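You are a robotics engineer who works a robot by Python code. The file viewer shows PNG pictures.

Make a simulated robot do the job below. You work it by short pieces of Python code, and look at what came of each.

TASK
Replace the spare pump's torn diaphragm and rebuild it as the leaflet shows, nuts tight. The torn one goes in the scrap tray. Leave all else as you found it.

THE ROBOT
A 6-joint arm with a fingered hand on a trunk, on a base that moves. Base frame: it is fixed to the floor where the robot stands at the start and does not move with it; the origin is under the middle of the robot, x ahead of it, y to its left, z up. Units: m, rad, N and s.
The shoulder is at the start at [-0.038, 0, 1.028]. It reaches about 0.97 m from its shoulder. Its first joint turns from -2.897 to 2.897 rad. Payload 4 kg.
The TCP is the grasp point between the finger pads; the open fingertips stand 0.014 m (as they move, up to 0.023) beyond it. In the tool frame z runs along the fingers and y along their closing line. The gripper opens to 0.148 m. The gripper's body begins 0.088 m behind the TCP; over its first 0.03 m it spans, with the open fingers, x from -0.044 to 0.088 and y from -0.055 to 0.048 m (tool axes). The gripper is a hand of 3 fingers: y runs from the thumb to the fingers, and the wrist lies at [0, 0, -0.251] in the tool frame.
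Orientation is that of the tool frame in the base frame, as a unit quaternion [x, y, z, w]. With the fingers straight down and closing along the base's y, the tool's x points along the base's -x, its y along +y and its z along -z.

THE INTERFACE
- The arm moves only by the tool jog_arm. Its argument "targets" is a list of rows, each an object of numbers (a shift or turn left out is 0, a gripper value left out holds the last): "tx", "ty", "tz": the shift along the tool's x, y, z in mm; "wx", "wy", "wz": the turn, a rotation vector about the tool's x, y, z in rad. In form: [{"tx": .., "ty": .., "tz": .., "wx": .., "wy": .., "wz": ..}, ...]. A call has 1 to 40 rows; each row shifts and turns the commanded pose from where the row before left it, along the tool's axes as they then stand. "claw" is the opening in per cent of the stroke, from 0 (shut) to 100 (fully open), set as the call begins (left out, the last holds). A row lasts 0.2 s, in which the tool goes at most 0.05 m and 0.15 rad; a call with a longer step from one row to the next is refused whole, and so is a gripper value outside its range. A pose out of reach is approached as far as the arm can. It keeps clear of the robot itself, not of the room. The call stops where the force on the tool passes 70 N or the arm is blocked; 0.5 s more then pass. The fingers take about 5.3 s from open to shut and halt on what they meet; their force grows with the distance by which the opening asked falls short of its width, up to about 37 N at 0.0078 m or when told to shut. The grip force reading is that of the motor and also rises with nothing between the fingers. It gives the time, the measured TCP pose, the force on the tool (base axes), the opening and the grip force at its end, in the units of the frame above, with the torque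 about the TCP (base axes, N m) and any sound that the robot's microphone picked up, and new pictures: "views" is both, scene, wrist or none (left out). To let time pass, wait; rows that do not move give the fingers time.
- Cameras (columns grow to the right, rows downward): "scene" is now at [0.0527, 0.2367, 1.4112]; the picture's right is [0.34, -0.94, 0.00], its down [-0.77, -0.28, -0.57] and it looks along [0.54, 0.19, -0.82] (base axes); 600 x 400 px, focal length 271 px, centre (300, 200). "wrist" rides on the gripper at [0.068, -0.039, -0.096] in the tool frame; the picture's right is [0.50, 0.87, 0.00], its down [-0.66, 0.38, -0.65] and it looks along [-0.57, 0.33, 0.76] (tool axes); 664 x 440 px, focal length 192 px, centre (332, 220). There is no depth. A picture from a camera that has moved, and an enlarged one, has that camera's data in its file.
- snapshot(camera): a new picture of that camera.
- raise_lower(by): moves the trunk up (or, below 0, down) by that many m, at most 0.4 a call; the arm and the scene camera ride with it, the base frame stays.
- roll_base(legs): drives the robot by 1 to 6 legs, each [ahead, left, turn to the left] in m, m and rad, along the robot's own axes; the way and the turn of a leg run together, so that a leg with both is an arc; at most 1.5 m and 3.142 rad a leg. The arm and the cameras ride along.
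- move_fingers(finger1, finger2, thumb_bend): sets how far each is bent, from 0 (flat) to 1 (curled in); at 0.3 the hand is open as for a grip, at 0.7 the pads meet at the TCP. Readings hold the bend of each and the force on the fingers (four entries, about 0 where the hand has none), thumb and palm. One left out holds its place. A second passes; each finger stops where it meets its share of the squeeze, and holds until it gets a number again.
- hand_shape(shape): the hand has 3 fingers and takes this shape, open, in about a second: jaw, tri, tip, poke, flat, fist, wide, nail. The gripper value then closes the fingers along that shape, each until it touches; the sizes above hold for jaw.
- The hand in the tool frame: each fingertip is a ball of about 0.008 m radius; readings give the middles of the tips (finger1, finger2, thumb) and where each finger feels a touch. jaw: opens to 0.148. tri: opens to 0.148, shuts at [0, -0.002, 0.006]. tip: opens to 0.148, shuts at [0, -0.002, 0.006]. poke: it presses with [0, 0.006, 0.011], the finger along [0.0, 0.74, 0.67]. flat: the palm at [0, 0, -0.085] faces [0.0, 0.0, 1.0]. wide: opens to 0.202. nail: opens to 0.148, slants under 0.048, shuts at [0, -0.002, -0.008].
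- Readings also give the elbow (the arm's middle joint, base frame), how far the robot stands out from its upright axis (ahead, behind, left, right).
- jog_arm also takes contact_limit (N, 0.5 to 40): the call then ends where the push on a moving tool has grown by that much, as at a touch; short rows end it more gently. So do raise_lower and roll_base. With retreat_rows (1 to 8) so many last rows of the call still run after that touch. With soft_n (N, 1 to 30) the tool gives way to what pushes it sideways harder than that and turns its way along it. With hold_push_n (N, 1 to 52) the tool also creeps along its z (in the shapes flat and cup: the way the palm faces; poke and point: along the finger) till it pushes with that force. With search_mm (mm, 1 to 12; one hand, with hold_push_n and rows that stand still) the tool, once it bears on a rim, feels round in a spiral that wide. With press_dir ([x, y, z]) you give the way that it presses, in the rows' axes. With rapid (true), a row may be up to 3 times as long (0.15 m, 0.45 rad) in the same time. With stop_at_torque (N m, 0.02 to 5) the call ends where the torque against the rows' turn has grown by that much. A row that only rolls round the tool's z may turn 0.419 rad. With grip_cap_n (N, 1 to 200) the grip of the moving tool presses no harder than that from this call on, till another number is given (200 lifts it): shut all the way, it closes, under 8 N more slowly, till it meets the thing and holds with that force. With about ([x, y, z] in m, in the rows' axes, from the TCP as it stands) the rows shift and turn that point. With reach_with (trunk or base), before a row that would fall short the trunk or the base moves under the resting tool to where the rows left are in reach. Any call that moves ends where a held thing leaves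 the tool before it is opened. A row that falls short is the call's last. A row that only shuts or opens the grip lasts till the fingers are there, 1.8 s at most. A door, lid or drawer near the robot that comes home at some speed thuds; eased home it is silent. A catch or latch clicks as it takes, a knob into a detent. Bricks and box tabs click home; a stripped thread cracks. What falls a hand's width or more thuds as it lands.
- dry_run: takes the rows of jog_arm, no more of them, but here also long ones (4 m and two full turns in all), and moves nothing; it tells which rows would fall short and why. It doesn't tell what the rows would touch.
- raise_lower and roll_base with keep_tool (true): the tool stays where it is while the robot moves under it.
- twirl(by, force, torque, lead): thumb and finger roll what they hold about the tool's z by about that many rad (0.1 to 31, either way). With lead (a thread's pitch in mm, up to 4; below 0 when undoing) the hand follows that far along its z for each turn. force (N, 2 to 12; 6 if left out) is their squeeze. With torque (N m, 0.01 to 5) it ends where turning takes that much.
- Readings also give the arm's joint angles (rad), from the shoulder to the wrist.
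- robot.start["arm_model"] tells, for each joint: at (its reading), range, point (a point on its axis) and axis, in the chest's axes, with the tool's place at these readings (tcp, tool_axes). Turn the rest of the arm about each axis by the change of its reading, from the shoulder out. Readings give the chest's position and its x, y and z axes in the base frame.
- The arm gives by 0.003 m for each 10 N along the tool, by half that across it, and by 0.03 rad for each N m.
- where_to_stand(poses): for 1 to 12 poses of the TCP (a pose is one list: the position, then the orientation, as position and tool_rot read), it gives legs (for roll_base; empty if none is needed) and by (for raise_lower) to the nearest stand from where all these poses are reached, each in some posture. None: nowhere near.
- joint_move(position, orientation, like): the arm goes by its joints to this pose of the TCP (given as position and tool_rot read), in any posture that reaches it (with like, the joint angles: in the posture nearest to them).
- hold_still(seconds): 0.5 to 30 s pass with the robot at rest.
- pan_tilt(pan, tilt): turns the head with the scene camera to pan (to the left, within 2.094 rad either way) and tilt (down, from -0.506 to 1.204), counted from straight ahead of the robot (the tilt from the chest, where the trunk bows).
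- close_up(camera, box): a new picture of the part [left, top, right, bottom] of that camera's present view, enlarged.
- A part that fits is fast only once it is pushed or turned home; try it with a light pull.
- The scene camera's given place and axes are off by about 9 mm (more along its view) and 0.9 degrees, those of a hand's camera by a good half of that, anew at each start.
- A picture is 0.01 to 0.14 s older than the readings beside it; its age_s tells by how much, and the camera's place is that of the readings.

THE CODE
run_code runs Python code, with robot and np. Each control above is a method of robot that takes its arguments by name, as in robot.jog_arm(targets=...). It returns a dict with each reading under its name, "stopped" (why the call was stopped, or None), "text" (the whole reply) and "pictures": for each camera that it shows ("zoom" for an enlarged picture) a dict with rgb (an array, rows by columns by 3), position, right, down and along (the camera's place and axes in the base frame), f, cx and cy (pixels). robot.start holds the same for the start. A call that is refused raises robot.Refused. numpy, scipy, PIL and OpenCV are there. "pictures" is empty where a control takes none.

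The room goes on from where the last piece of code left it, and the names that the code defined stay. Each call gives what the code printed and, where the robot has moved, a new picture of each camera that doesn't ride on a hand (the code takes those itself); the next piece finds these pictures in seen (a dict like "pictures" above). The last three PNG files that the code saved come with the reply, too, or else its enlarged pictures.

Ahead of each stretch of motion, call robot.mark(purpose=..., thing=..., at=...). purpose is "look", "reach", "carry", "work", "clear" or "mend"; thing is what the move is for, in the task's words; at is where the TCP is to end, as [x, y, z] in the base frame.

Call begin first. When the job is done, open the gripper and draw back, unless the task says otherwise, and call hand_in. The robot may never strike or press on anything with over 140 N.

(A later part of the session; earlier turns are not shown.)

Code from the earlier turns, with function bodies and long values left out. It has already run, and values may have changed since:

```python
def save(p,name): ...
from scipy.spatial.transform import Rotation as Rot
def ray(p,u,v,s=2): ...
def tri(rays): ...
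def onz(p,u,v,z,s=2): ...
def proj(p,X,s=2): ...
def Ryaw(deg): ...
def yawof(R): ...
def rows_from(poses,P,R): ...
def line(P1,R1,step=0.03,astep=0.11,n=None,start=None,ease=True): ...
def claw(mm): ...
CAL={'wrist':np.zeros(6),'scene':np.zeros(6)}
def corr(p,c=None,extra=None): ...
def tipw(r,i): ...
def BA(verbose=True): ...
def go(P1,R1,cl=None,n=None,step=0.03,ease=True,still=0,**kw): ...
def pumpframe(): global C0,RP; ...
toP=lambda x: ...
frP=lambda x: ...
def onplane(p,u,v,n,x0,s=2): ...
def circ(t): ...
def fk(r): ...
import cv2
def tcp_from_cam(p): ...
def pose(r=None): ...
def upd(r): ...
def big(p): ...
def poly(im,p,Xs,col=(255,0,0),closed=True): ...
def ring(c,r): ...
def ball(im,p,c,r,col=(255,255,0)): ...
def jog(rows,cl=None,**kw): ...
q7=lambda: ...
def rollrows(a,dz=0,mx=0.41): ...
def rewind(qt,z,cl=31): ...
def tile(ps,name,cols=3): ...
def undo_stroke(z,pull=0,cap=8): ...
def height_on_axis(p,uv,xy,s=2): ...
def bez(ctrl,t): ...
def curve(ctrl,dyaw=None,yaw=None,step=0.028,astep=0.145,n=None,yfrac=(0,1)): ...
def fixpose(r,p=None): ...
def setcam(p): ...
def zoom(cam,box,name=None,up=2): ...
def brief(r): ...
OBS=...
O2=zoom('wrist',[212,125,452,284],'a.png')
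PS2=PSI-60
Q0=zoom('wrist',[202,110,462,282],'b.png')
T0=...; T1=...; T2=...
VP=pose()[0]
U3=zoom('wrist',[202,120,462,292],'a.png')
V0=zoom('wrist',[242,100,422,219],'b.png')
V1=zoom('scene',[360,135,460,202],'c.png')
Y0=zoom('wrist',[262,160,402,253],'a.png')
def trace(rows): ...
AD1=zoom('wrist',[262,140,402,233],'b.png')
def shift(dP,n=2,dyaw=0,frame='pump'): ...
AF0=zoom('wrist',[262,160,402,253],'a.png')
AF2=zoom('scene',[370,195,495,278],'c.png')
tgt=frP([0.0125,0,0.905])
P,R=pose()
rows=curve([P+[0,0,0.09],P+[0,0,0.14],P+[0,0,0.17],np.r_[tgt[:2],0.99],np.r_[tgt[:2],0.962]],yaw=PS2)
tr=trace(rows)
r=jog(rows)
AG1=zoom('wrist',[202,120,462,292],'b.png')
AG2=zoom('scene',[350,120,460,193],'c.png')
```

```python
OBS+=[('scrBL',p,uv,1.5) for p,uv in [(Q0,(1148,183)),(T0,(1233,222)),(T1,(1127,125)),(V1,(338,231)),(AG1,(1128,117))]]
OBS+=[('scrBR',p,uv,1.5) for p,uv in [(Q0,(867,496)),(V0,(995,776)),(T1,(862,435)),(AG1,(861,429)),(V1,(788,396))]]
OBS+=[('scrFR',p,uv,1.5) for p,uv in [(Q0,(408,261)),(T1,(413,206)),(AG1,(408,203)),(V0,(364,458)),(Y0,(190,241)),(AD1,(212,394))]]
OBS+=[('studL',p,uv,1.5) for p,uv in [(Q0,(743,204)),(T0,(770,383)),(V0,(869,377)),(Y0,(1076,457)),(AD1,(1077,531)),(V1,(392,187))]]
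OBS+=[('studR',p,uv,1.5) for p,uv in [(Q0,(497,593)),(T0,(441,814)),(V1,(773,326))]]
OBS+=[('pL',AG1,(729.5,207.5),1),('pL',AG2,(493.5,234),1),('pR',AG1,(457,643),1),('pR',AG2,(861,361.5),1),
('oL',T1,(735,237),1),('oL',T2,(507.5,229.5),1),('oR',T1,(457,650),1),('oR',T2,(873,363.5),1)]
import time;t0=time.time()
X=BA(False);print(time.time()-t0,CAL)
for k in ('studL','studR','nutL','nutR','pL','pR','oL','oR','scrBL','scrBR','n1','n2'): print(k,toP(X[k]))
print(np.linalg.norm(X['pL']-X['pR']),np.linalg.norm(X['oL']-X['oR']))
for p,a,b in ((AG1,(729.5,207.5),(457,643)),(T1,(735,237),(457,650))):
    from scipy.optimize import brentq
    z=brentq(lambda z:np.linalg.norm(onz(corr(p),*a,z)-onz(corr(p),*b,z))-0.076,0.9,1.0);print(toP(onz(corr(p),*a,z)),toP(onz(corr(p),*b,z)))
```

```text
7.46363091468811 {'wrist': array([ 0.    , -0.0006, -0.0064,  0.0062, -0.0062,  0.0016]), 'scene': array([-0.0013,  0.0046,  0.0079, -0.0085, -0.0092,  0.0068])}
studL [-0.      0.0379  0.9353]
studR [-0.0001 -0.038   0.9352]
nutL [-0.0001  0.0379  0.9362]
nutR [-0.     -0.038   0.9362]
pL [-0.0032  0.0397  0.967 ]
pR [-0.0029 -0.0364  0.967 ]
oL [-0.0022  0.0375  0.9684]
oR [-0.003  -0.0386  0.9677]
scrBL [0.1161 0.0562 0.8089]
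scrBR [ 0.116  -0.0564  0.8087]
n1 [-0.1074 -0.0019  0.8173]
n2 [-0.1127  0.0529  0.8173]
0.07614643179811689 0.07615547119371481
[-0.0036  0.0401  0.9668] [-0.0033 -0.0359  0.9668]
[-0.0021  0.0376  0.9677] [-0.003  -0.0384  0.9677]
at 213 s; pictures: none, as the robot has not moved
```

```python
r=jog(shift([3.1,-1.8,-7.0],3,dyaw=-0.25))
AH1=zoom('wrist',[202,120,462,292],'a.png')
AH2=zoom('scene',[350,120,460,193],'b.png')
def track(p0,uv,p1,w=30,sr=45,guess=None):
    a=cv2.cvtColor(big(p0),cv2.COLOR_RGB2GRAY).astype(np.float32);b=cv2.cvtColor(big(p1),cv2.COLOR_RGB2GRAY).astype(np.float32)
    g=np.array(uv if guess is None else guess,float)
    T=cv2.getRectSubPix(a,(2*w+1,2*w+1),(float(uv[0]),float(uv[1])));S=cv2.getRectSubPix(b,(2*(w+sr)+1,)*2,(float(g[0]),float(g[1])))
    m=cv2.matchTemplate(S,T,cv2.TM_CCOEFF_NORMED);_,v,_,(x,y)=cv2.minMaxLoc(m)
    f=lambda l,c,r:0.5*(l-r)/(l-2*c+r)
    dx=f(*m[y,x-1:x+2]) if 0<x<2*sr else 0;dy=f(*m[y-1:y+2,x]) if 0<y<2*sr else 0
    return tuple(g+[x+dx-sr,y+dy-sr]),round(v,2)
def follow(names,new,pairs,ws):
    for k,k2,w in zip(names,new,ws):
        for p0,p1 in pairs:
            for o in [o for o in OBS if o[0]==k and o[1] is p0]:
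                uv,v=track(p0,o[2],p1,w=w if p0['cam']=='wrist' else 22);print(k2,p1['cam'],np.round(uv,1),v)
                if v>0.8: OBS.append((k2,p1,uv,o[3]))
follow(['pL','pR','scrBL','scrBR','scrFR'],['pL2','pR2','scrBL','scrBR','scrFR'],[(AG1,AH1),(AG2,AH2)],[42,28,22,13,18])
X=BA(False)
for k in ('studL','studR','pL2','pR2'): print(k,toP(X[k]))
```

```text
t 214.4 P [0.5672 0.1491 0.9557] rpy [   0.4    0.1 -100.4] F [-0.8, 0.6, -1.4] M [-0.01, -0.01, -0.03] w 0.0646 gf 8.3 ff [4.7, 6.0, 10.8] q7 0.45
     touch: [[0.0287, 0.0114, 0.0051], [-0.0281, 0.0105, 0.0057], [0.0003, -0.0415, 0.0066]]
pL2 wrist [729.5 207.4] 1.0
pL2 scene [497.7 256.9] 0.99
pR2 wrist [457. 643.] 1.0
pR2 scene [860.9 384.1] 0.99
scrBL wrist [1137.7  113.7] 0.93
scrBR wrist [861.9 434.8] 0.93
scrFR wrist [395.2 203.1] 0.96
studL [-0.      0.0379  0.9353]
studR [-0.0001 -0.038   0.9352]
pL2 [-0.0006  0.0376  0.9593]
pR2 [-0.0003 -0.0386  0.9594]
at 214 s; pictures: scene, a.png, b.png
```

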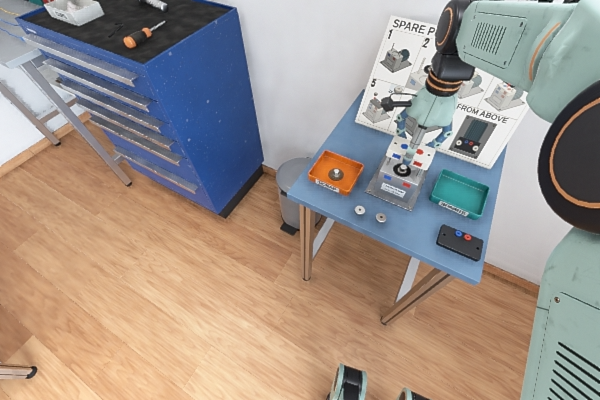

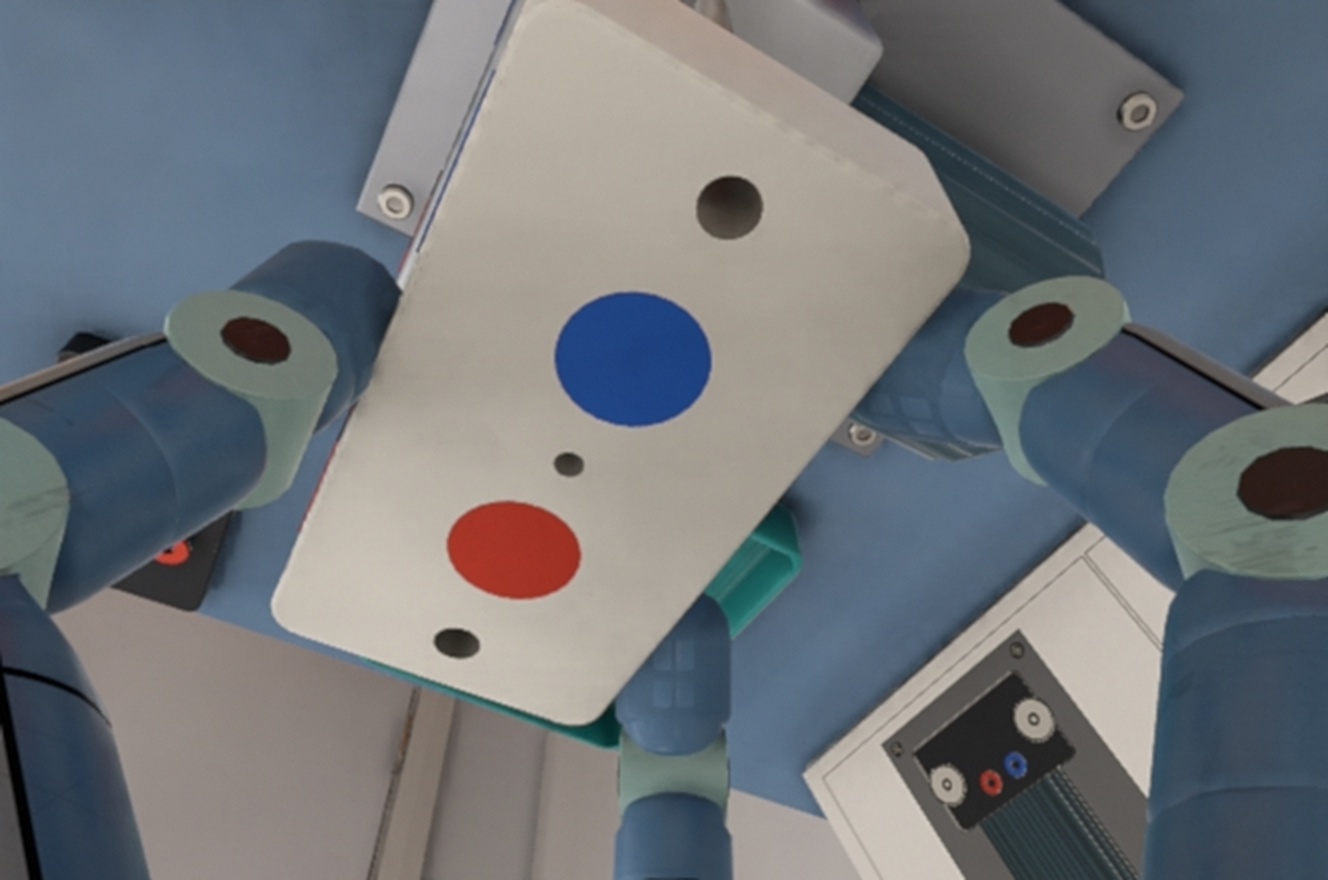

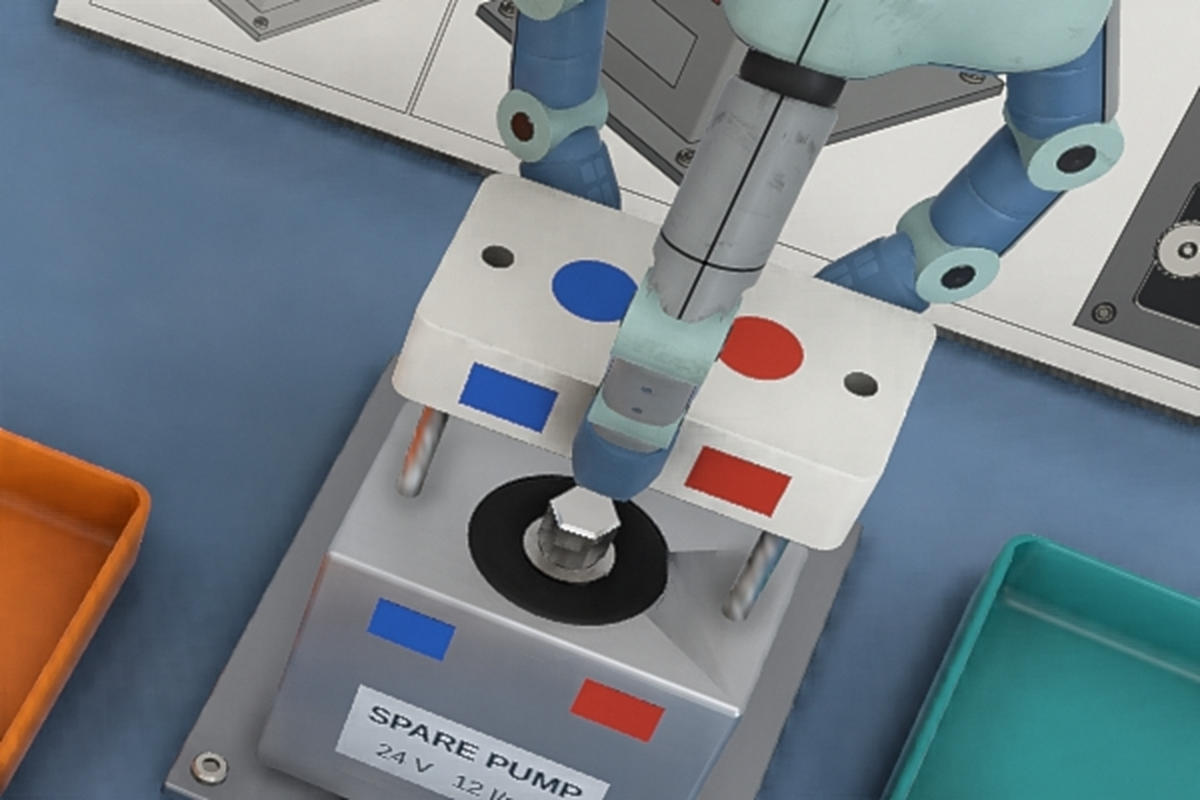

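```python
def vert(steps,first=(0,0)):
    P,R=pose();rows=[]
    for i,s in enumerate(steps):
        t=R.T@(RP@np.array([first[0]*(i==0),first[1]*(i==0),-s]));rows.append(dict(tx=float(t[0]),ty=float(t[1]),tz=float(t[2])))
    return rows
r=jog(vert([0.8]*6+[1.5,2.5]+[4]*9+[2.5,1.5]+[0.8]*7,(0.4,0.4)),contact_limit=5)
AI1=zoom('wrist',[202,120,462,292],'a.png')
AI2=zoom('scene',[350,120,460,193],'b.png')
```

```text
t 220.3 P [0.5679 0.1487 0.904 ] rpy [   0.23    0.08 -100.38] F [-0.4, -0.9, 0.9] M [-0.02, 0.1, -0.03] w 0.0646 gf 7.5 ff [4.8, 6.1, 10.8] q7 0.452
     touch: [[0.029, 0.0111, 0.0049], [-0.0284, 0.0107, 0.0045], [0.0004, -0.0414, 0.0056]] | stopped in row 26: the force on the tool changed by as much as was asked; the commanded pose now lies on the row's line, as far along as the tool got
at 220 s; pictures: scene, a.png, b.png
```

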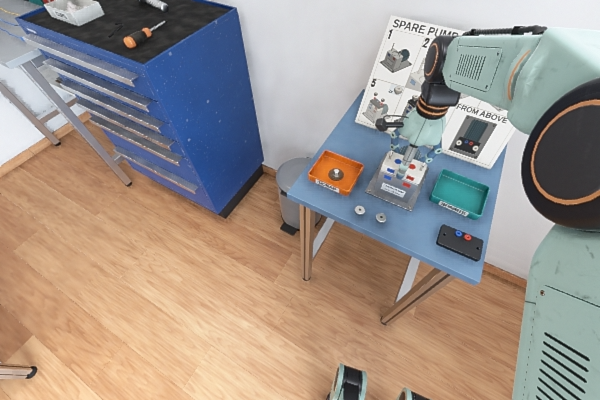

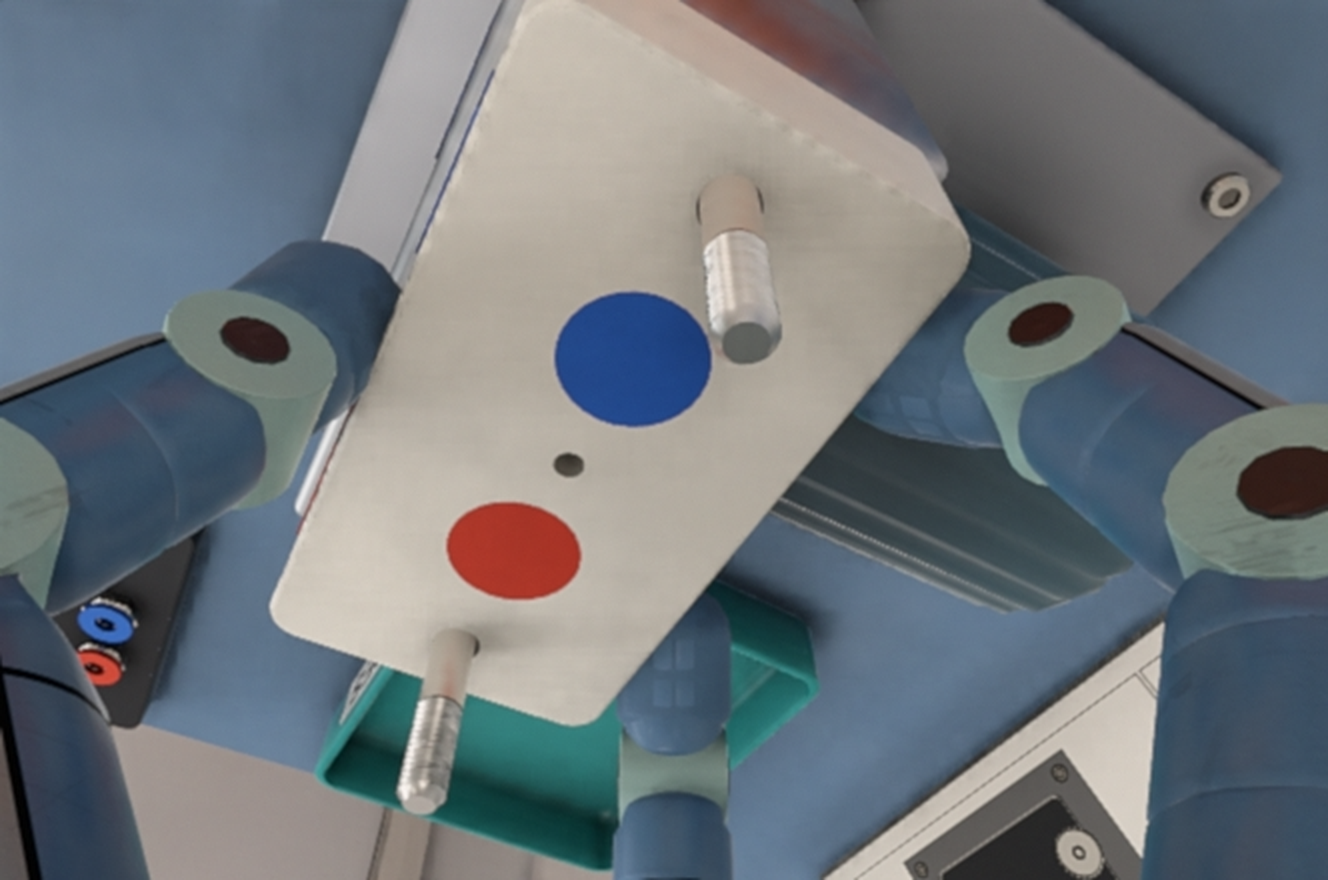

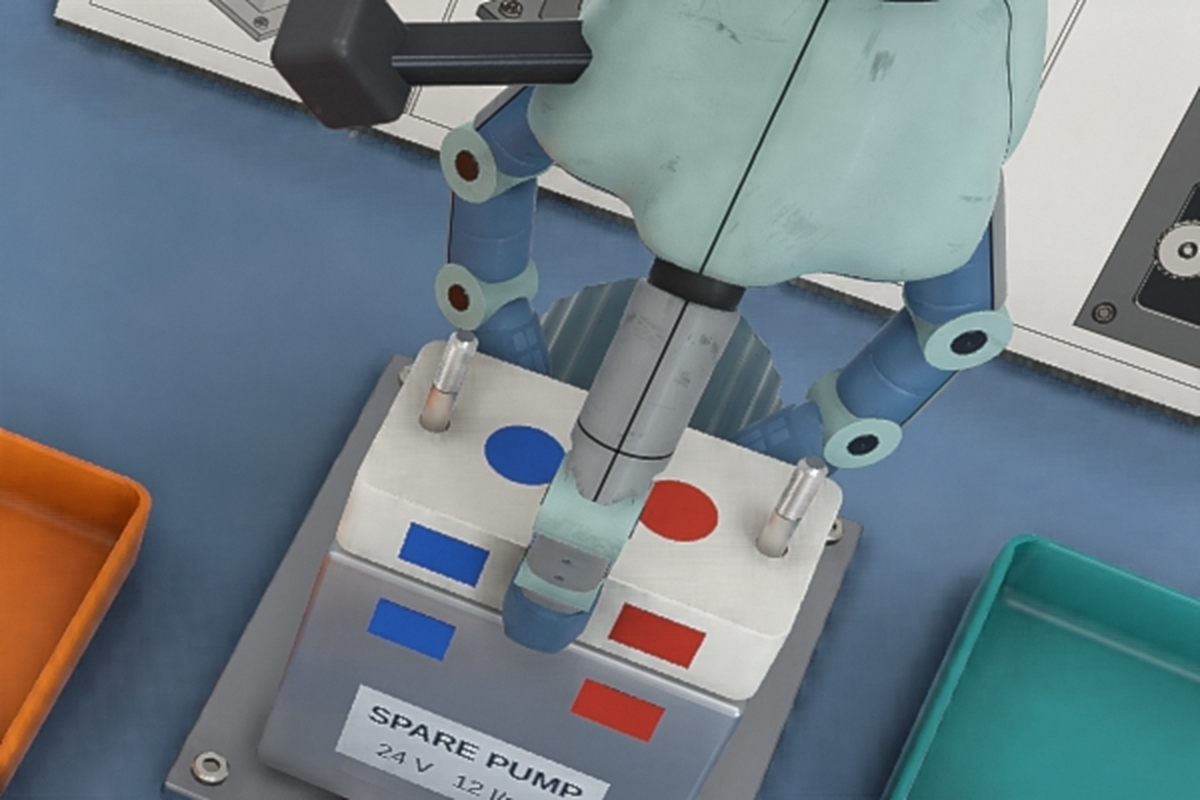

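```python
z=brentq(lambda z:np.linalg.norm(onz(corr(O2),392,590,z)-onz(corr(O2),957,581,z))-0.076,0.7,0.9)
a,b=[toP(onz(corr(O2),*uv,z)) for uv in [(957,581),(392,590)]];print(a,b)
a2,b2=[toP(onz(corr(AF2),*uv,0.8135)) for uv in [(713,380),(1034,513)]];print(a2,b2)
cy=np.degrees(np.arctan2(*(a-b)[[1,0]]))-90;cc=(a+b+a2+b2)/4;print(cy,cc)
P,R=pose()
robot.mark(purpose='clear',thing='valve plate',at=list(P+[0,0,0.06]))
r=jog([{}],cl=88)
tgt=frP([cc[0]+0.0135,cc[1]+0.0135*np.radians(cy),0.8160])
robot.mark(purpose='reach',thing='pump cover',at=list(tgt))
P,R=pose()
rows=curve([P+[0,0,0.06],P+[0,0,0.08],P+[0,0,0.085],np.r_[tgt[:2],0.99],np.r_[tgt[:2],0.93],np.r_[tgt[:2],0.838]],yaw=PS2+cy,step=0.035)
tr=trace(rows);print(tr);print(robot.dry_run(targets=rows)['text'])
assert tr[(tr[:,1]<-0.006)&(tr[:,1]>-0.105),2].min()>0.956
r=jog(rows,cl=99)
AJ0=zoom('wrist',[202,110,462,282],'a.png')
AJ1=zoom('scene',[350,130,520,243],'b.png')
```

```text
[-0.0775 -0.1508  0.8138] [-0.076  -0.2268  0.8138]
[-0.0769 -0.1506  0.8135] [-0.0756 -0.2264  0.8135]
1.081797894090002 [-0.0765 -0.1886  0.8136]
t 221.5 P [0.568 0.149 0.904] rpy [   0.35    0.14 -100.42] F [0.26, -0.04, 0.25] M [0.0, 0.0, 0.0] w 0.088 gf 0.1 ff [0.0, 0.0, 0.0] q7 0.452
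[[   0.0155   -0.0014    0.9149 -100.3353]
 [   0.0154   -0.0016    0.9322 -100.2403]
 [   0.0143   -0.0043    0.9545 -100.139 ]
 [   0.0072   -0.0212    0.9727 -100.0326]
 [  -0.0042   -0.0484    0.9772  -99.9224]
 [  -0.0166   -0.0779    0.975   -99.8096]
 [  -0.0292   -0.1078    0.9679  -99.6955]
 [  -0.0411   -0.1362    0.9557  -99.5814]
 [  -0.0513   -0.1605    0.9375  -99.4686]
 [  -0.0583   -0.1772    0.9139  -99.3584]
 [  -0.0617   -0.1853    0.8886  -99.2519]
 [  -0.0628   -0.1879    0.8662  -99.1506]
 [  -0.063    -0.1884    0.8489  -99.0556]
 [  -0.063    -0.1884    0.838   -98.9682]]
every row is in reach
fingertips at the last pose, as now bent (base frame): [[0.49, 0.018, 0.832], [0.476, -0.071, 0.831], [0.406, -0.015, 0.831]]
t 224.6 P [ 0.4575 -0.0217  0.8377] rpy [ -0.17   0.12 -98.86] F [-0.7, -0.1, 0.5] M [0.03, 0.02, 0.0] w 0.0967 gf 0.0 ff [0.0, 0.1, 0.1] q7 0.094
at 225 s; pictures: scene, a.png, b.png
```

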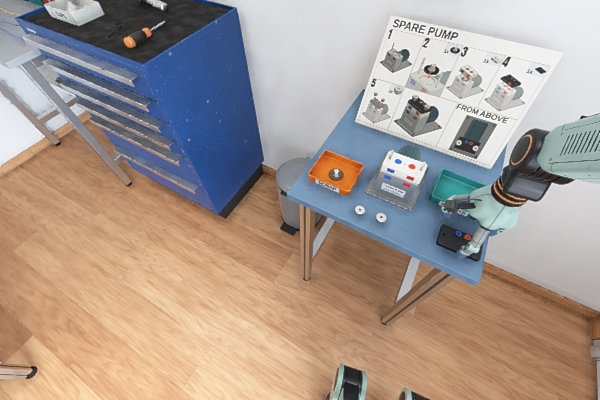

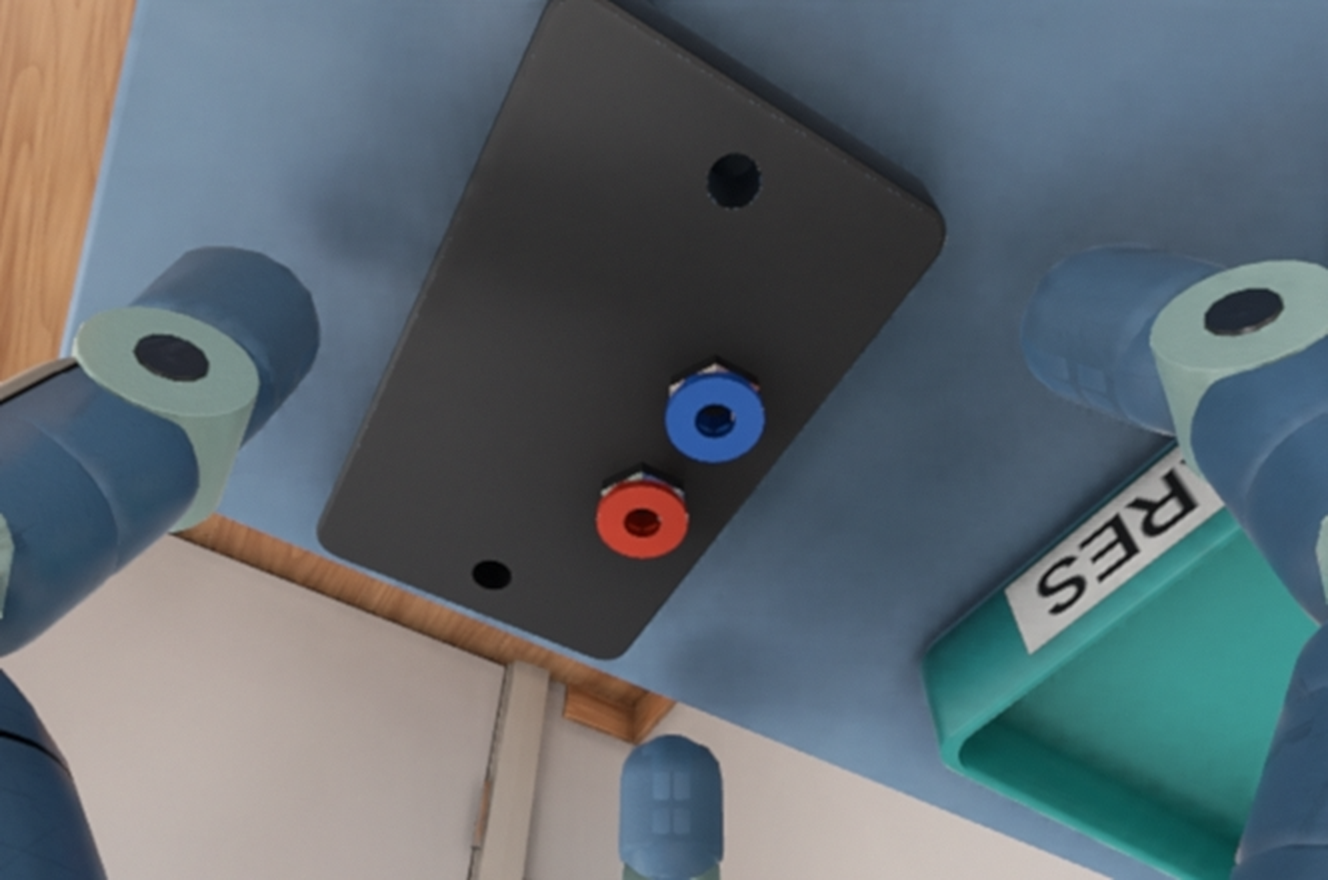

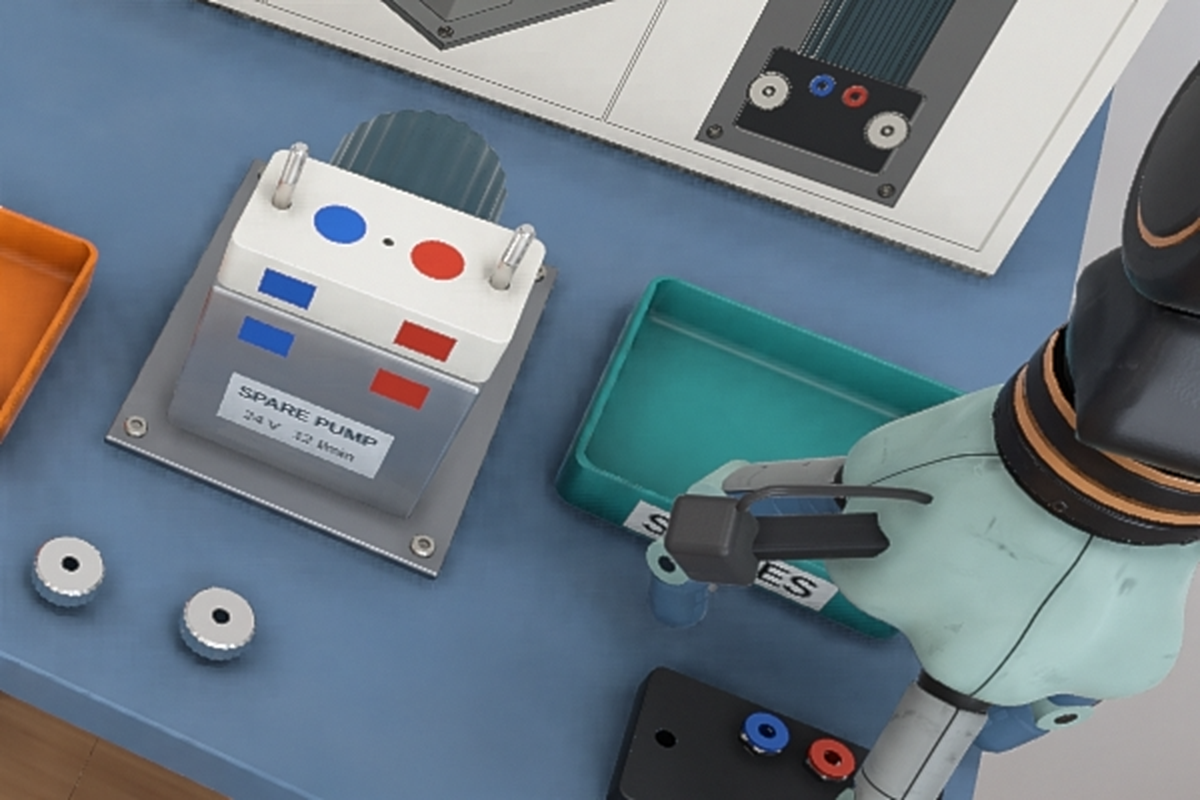

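```python
z=brentq(lambda z:np.linalg.norm(onz(corr(AJ0),735,180,z)-onz(corr(AJ0),492,575,z))-0.076,0.7,0.9)
a,b=[toP(onz(corr(AJ0),*uv,z)) for uv in [(735,180),(492,575)]];print(a,b)
P,R=pose();d=RP.T@(tgt-P)*1000;print(d)
r=jog(vert([4,5,5,3.5,1.6,1,0.8,0.8],d[:2]),contact_limit=2)
if r['stopped']: r=jog([dict(tz=-0.6)])
r=jog([{},{}],cl=0,grip_cap_n=8);print(r['fingertips'])
AK0=zoom('wrist',[202,110,462,282],'a.png')
```

```text
[-0.0771 -0.1504  0.8139] [-0.0759 -0.2264  0.8139]
[  0.4378   0.3664 -21.7306]
t 226.5 P [ 0.4581 -0.0207  0.8162] rpy [ -0.17   0.09 -98.78] F [-0.6, -0.5, 0.3] M [0.0, -0.01, -0.01] w 0.0967 gf 0.1 ff [0.0, 0.0, 0.0] q7 0.094
t 228.8 P [ 0.4581 -0.0212  0.8162] rpy [ -0.19   0.1  -98.83] F [0.07, -0.1, 0.05] M [0.03, 0.03, 0.01] w 0.0712 gf 8.4 ff [4.5, 5.5, 9.8] q7 0.094
     touch: [[0.0322, 0.0144, 0.0046], [-0.0315, 0.0155, 0.0041], [-0.0002, -0.0427, 0.0057]]
[[0.0323, 0.0205, 0.0058], [-0.0323, 0.0201, 0.0054], [-0.0001, -0.0486, 0.0064]]
at 229 s; pictures: scene, a.png
```

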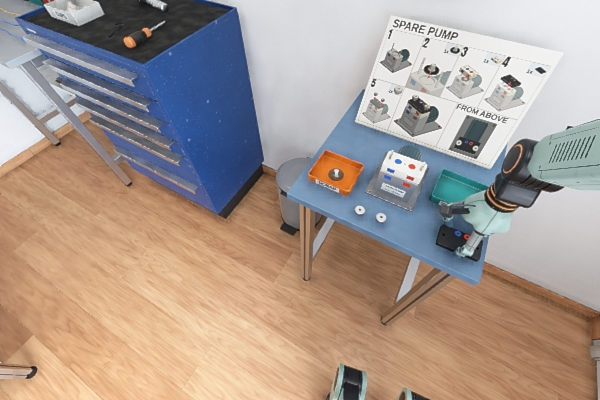

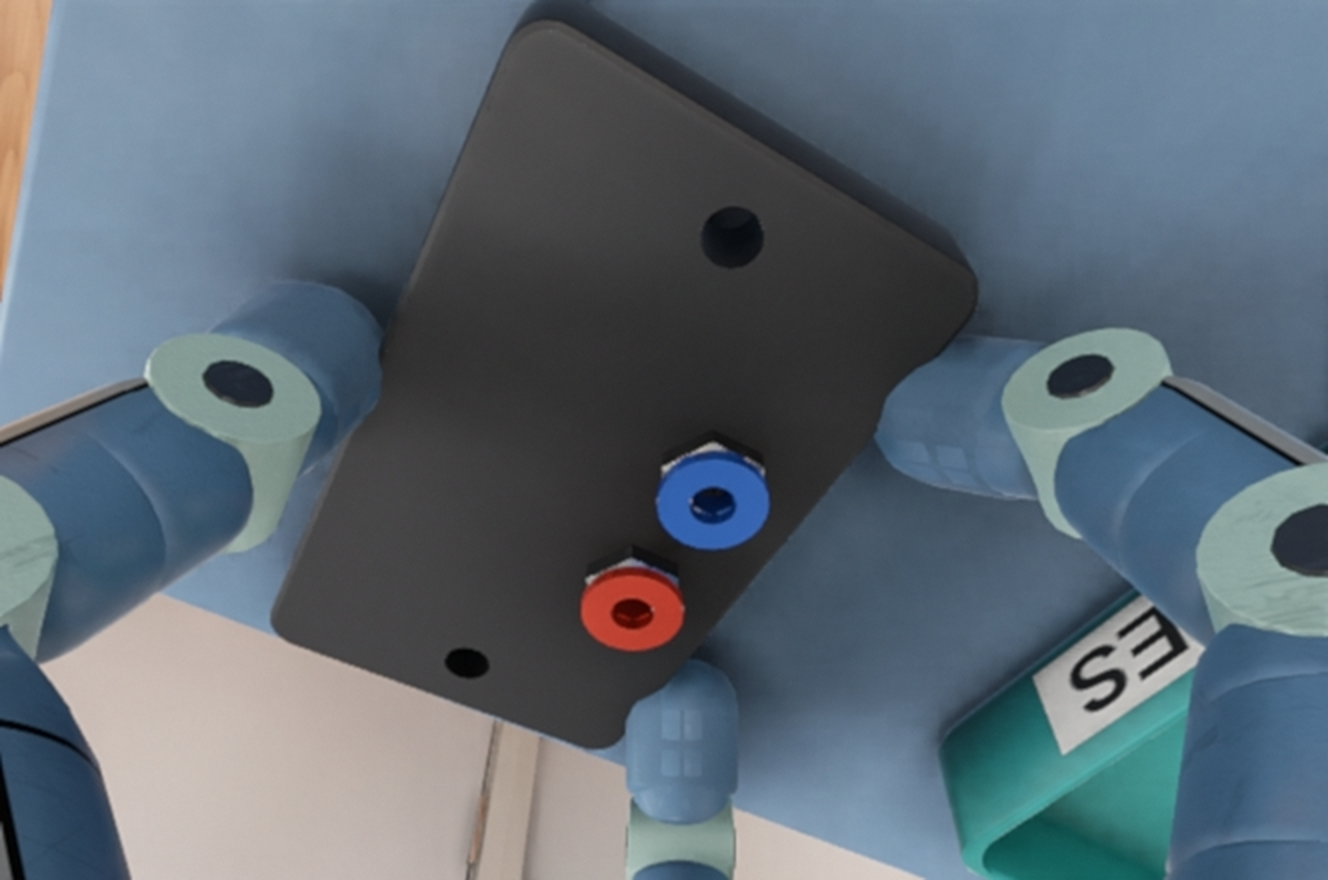

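```python
tgt=frP([0.0155,0,0.922])
robot.mark(purpose='carry',thing='pump cover',at=list(tgt))
P,R=pose()
rows=curve([P+[0,0,0.09],P+[0,0,0.15],P+[0,0,0.17]+RP@[0.01,0.03,0],np.r_[tgt[:2],0.985],np.r_[tgt[:2],0.958]],yaw=PS2)
tr=trace(rows);print(tr)
assert tr[tr[:,1]>-0.11,2].min()>0.957
r=jog(rows)
AL1=zoom('wrist',[202,110,462,282],'a.png')
AL2=zoom('scene',[350,120,460,193],'b.png')
```

```text
[[  -0.063    -0.1881    0.8249  -98.8907]
 [  -0.063    -0.1881    0.8382  -98.9596]
 [  -0.0629   -0.1879    0.8556  -99.0329]
 [  -0.0626   -0.187     0.8763  -99.1097]
 [  -0.0616   -0.1845    0.8995  -99.1893]
 [  -0.0591   -0.1779    0.9238  -99.2711]
 [  -0.0536   -0.1641    0.9458  -99.3544]
 [  -0.0451   -0.1433    0.9612  -99.4384]
 [  -0.0352   -0.1194    0.97    -99.5223]
 [  -0.025    -0.0951    0.9744  -99.6056]
 [  -0.0152   -0.0718    0.976   -99.6874]
 [  -0.0061   -0.0503    0.9755  -99.7671]
 [   0.002    -0.0314    0.9733  -99.8439]
 [   0.0087   -0.0158    0.9698  -99.9172]
 [   0.0136   -0.0045    0.9647  -99.9861]
 [   0.0155   -0.        0.958  -100.05  ]]
t 232.5 P [0.5681 0.1513 0.9588] rpy [ -0.12  -0.07 -99.85] F [0.5, -0.1, -0.7] M [0.01, 0.0, -0.05] w 0.0724 gf 7.9 ff [5.2, 6.3, 11.6] q7 0.443
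     touch: [[0.0341, 0.0129, 0.0055], [-0.0322, 0.0138, 0.005], [-0.0008, -0.0447, 0.0054]]
at 232 s; pictures: scene, a.png, b.png
```

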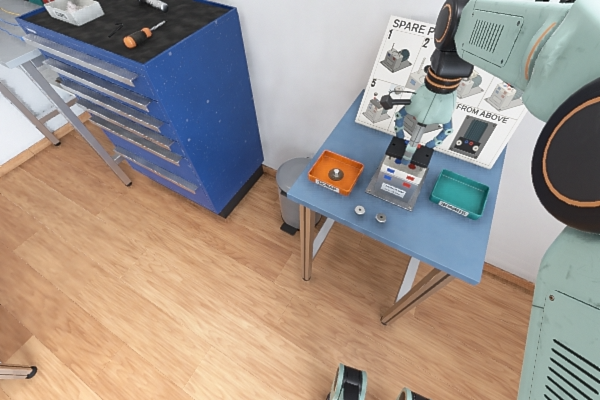

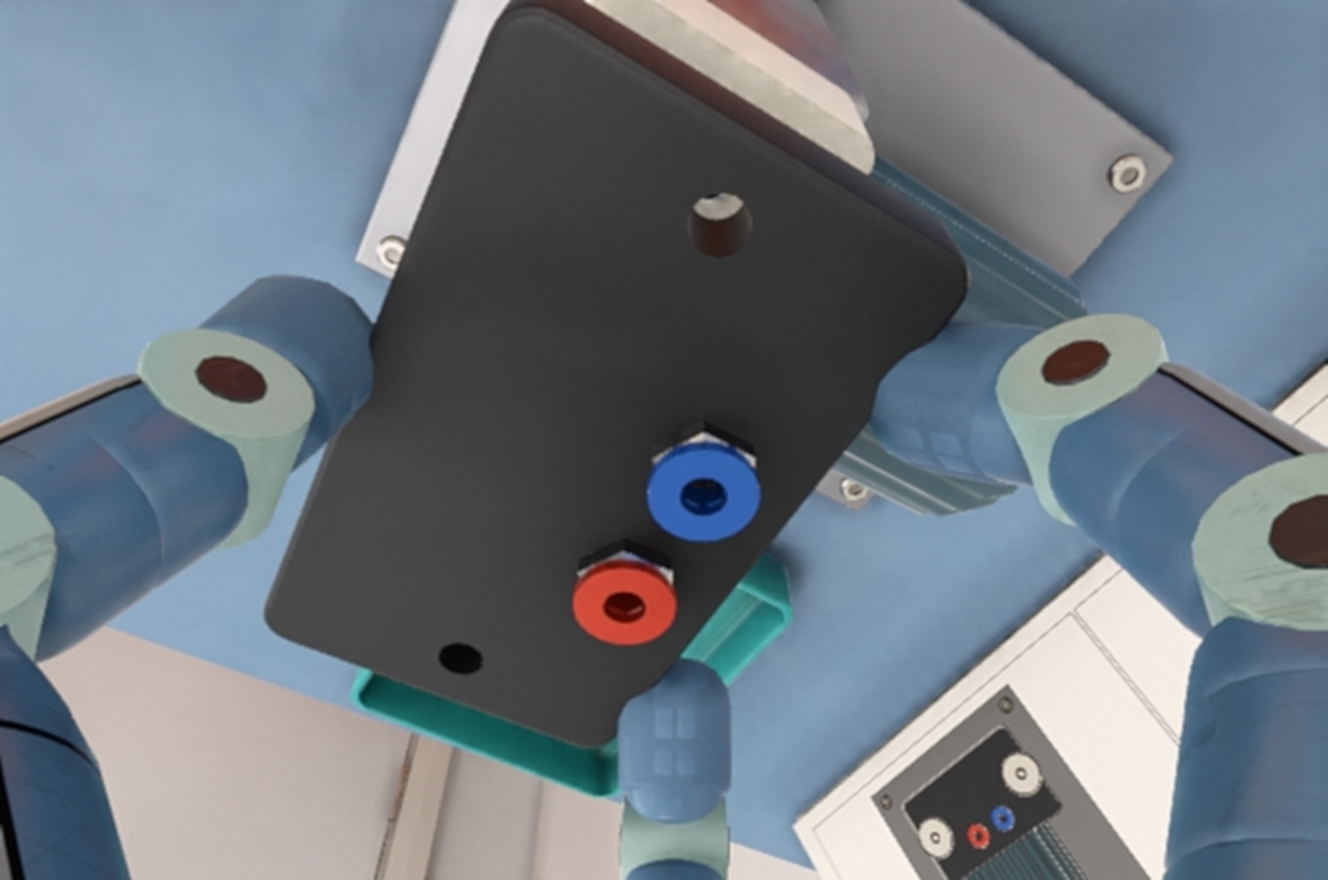

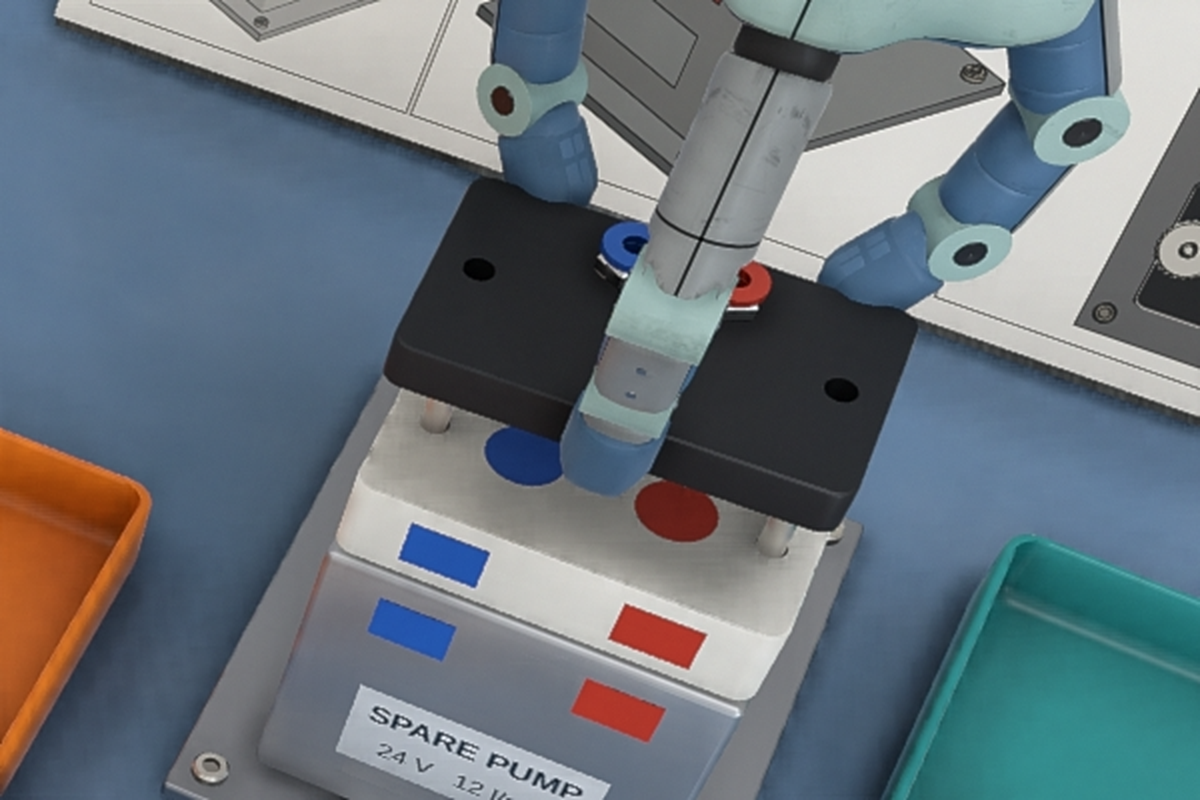

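```python
OBS+=[('scrBL',AL1,(1129,175),1.5),('scrBR',AL1,(853,491),2),('scrFR',AL1,(394,254),2),('cFR',AL1,(356,261),2),
('cL',AL1,(719.5,225),1),('cL',AL2,(479,269),1),('cR',AL1,(461,658.5),1),('cR',AL2,(841.5,390),1),('cb',AL1,(703.5,496),1),('cb',AL2,(634,246),2)]
X=BA(False)
for k in ('studL','studR','cL','cR','cb','blue'): print(k,toP(X[k]))
def offs(a,b):
    d=(toP(X['studL'])+toP(X['studR'])-toP(X[a])-toP(X[b]))[:2]/2*1000
    ang=lambda v:np.degrees(np.arctan2(v[1],v[0]))
    return d,ang(X['studL']-X['studR'])-ang(X[a]-X[b])
print(offs('cL','cR'))
```

```text
studL [-0.0001  0.0379  0.9353]
studR [-0.0001 -0.038   0.9352]
cL [-0.0011  0.0401  0.9551]
cR [ 0.0003 -0.036   0.9557]
cb [0.0133 0.013  0.9625]
blue [0.0139 0.0103 0.9273]
(array([ 0.3582, -2.1272]), np.float64(-1.0597090943387855))
at 232 s; pictures: none, as the robot has not moved
```

```python
r=jog(shift([0.4,-2.4,-5.5],3,dyaw=-1.06))
AM1=zoom('wrist',[202,110,462,282],'a.png')
AM2=zoom('scene',[350,120,460,193],'b.png')
follow(['cL','cR','cb','scrBL','scrBR','cFR'],['cL2','cR2','cb2','scrBL','scrBR','cFR'],[(AL1,AM1),(AL2,AM2)],[42,28,50,22,13,18])
if not any(o[0]=='cL2' and o[1] is AM1 for o in OBS): OBS.append(('cL2',AM1,(719.5,225),1))
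X=BA(False)
for k in ('cL2','cR2'): print(k,toP(X[k]))
print(offs('cL2','cR2'))
```

```text
t 233.3 P [0.568  0.1479 0.953 ] rpy [   0.23    0.07 -101.16] F [0.3, 0.5, 0.3] M [0.05, -0.03, 0.01] w 0.0724 gf 8.0 ff [5.3, 6.3, 11.6] q7 0.461
     touch: [[0.0326, 0.0125, 0.0053], [-0.0315, 0.0134, 0.0044], [0.0008, -0.0452, 0.0059]]
cL2 wrist [719.4 224.5] 0.96
cL2 scene [487.  289.1] 1.0
cR2 wrist [461.  658.5] 1.0
cR2 scene [845. 416.] 0.99
cb2 wrist [703.5 496. ] 0.99
cb2 scene [639.  267.8] 0.9
scrBL wrist [1144.8  158.3] 0.96
scrBR wrist [865.5 489.1] 0.92
cFR wrist [354.  265.5] 0.99
cL2 [0.0001 0.0373 0.9497]
cR2 [-0.0002 -0.0389  0.95  ]
(array([-0.0175,  0.7651]), np.float64(0.18007290128728926))
at 233 s; pictures: scene, a.png, b.png
```

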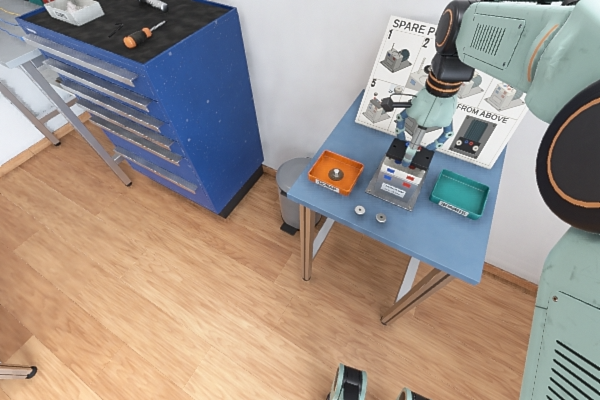

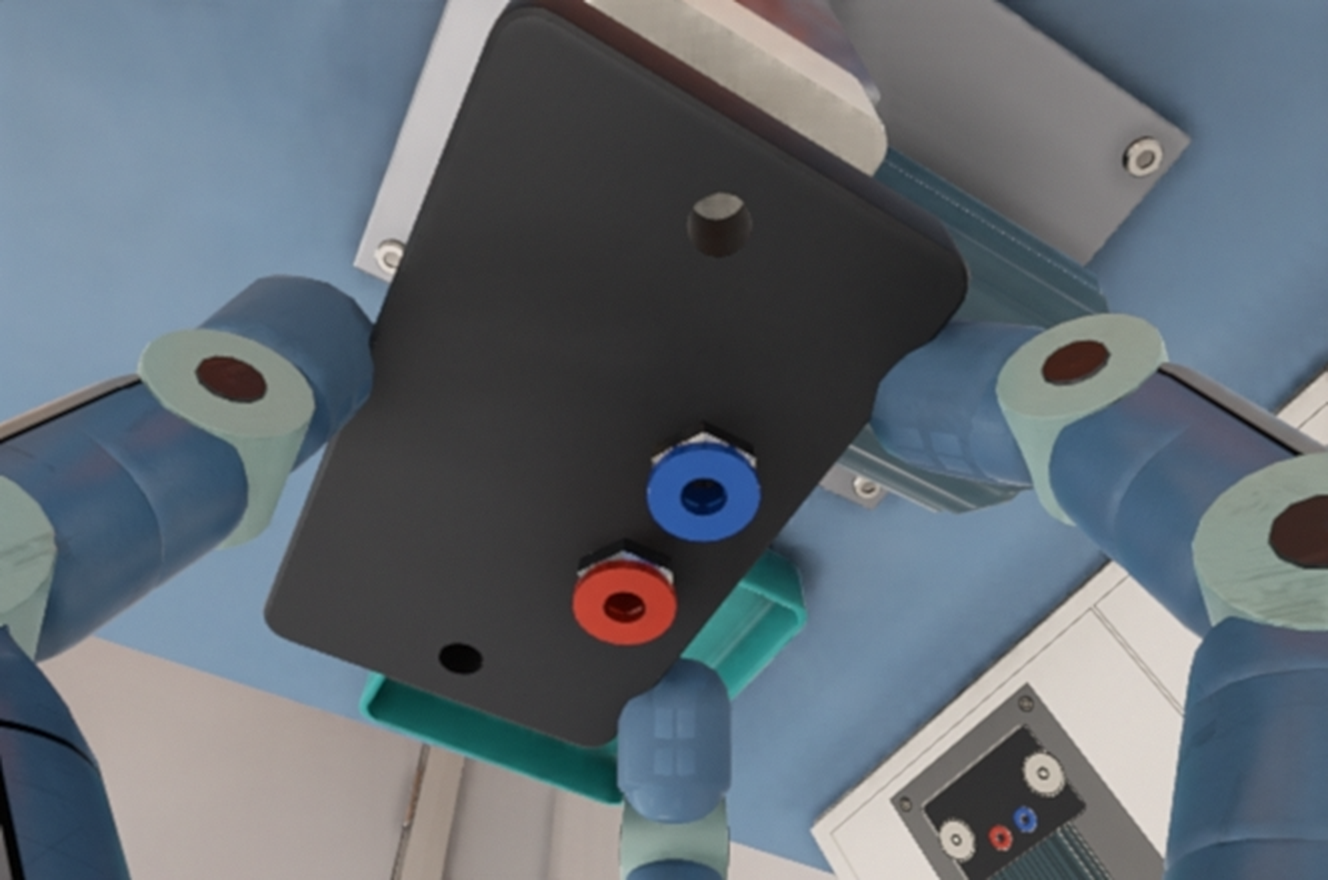

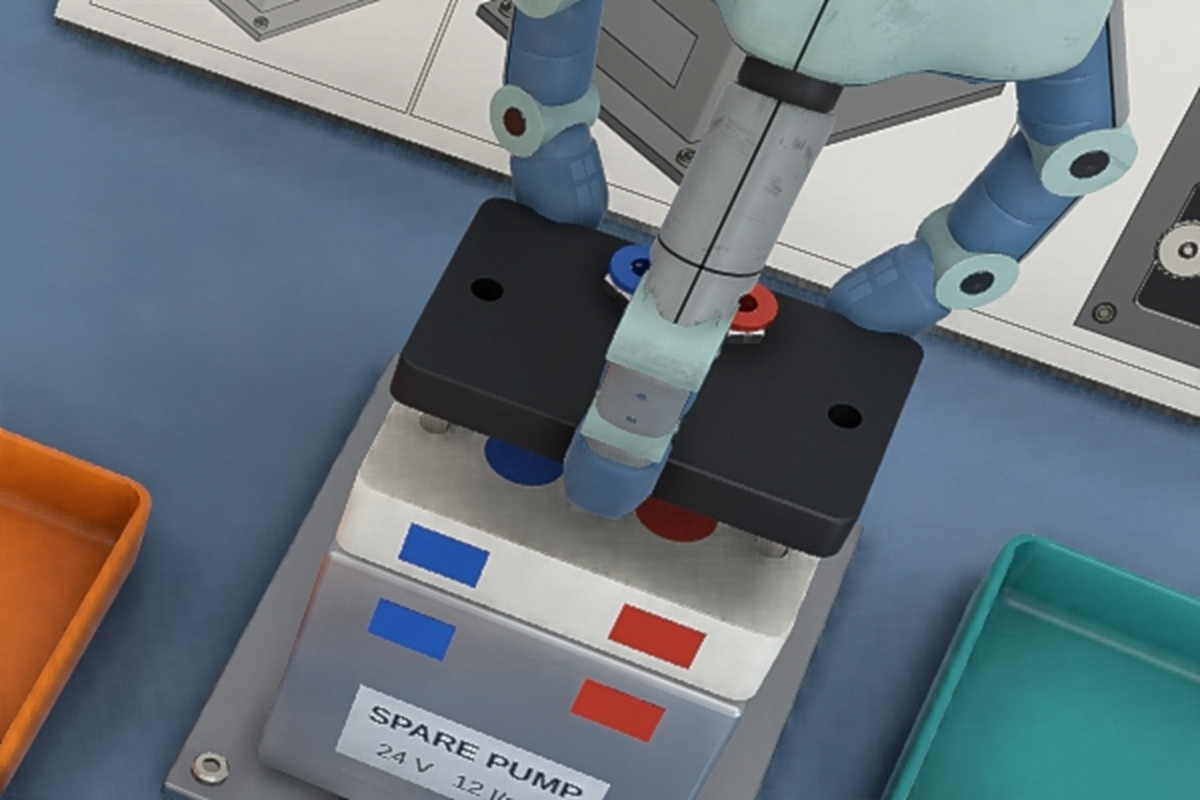

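```python
r=jog(vert([0.8]*7+[1.5,2.5]+[3.5]*4+[2.2,1.5]+[0.8]*7,(0.0,0.7)),contact_limit=5)
AN1=zoom('wrist',[202,110,462,282],'a.png')
AN2=zoom('scene',[350,130,460,203],'b.png')
```

```text
t 238.1 P [0.5685 0.1482 0.9238] rpy [   0.08    0.17 -101.21] F [-0.1, -0.3, 2.7] M [0.03, 0.09, -0.01] w 0.0726 gf 7.7 ff [5.6, 6.4, 11.5] q7 0.461
     touch: [[0.0332, 0.0119, 0.0055], [-0.0315, 0.0133, 0.0051], [0.0, -0.0454, 0.006]] | stopped in row 22: the force on the tool changed by as much as was asked; the commanded pose now lies on the row's line, as far along as the tool got
at 238 s; pictures: scene, a.png, b.png
```

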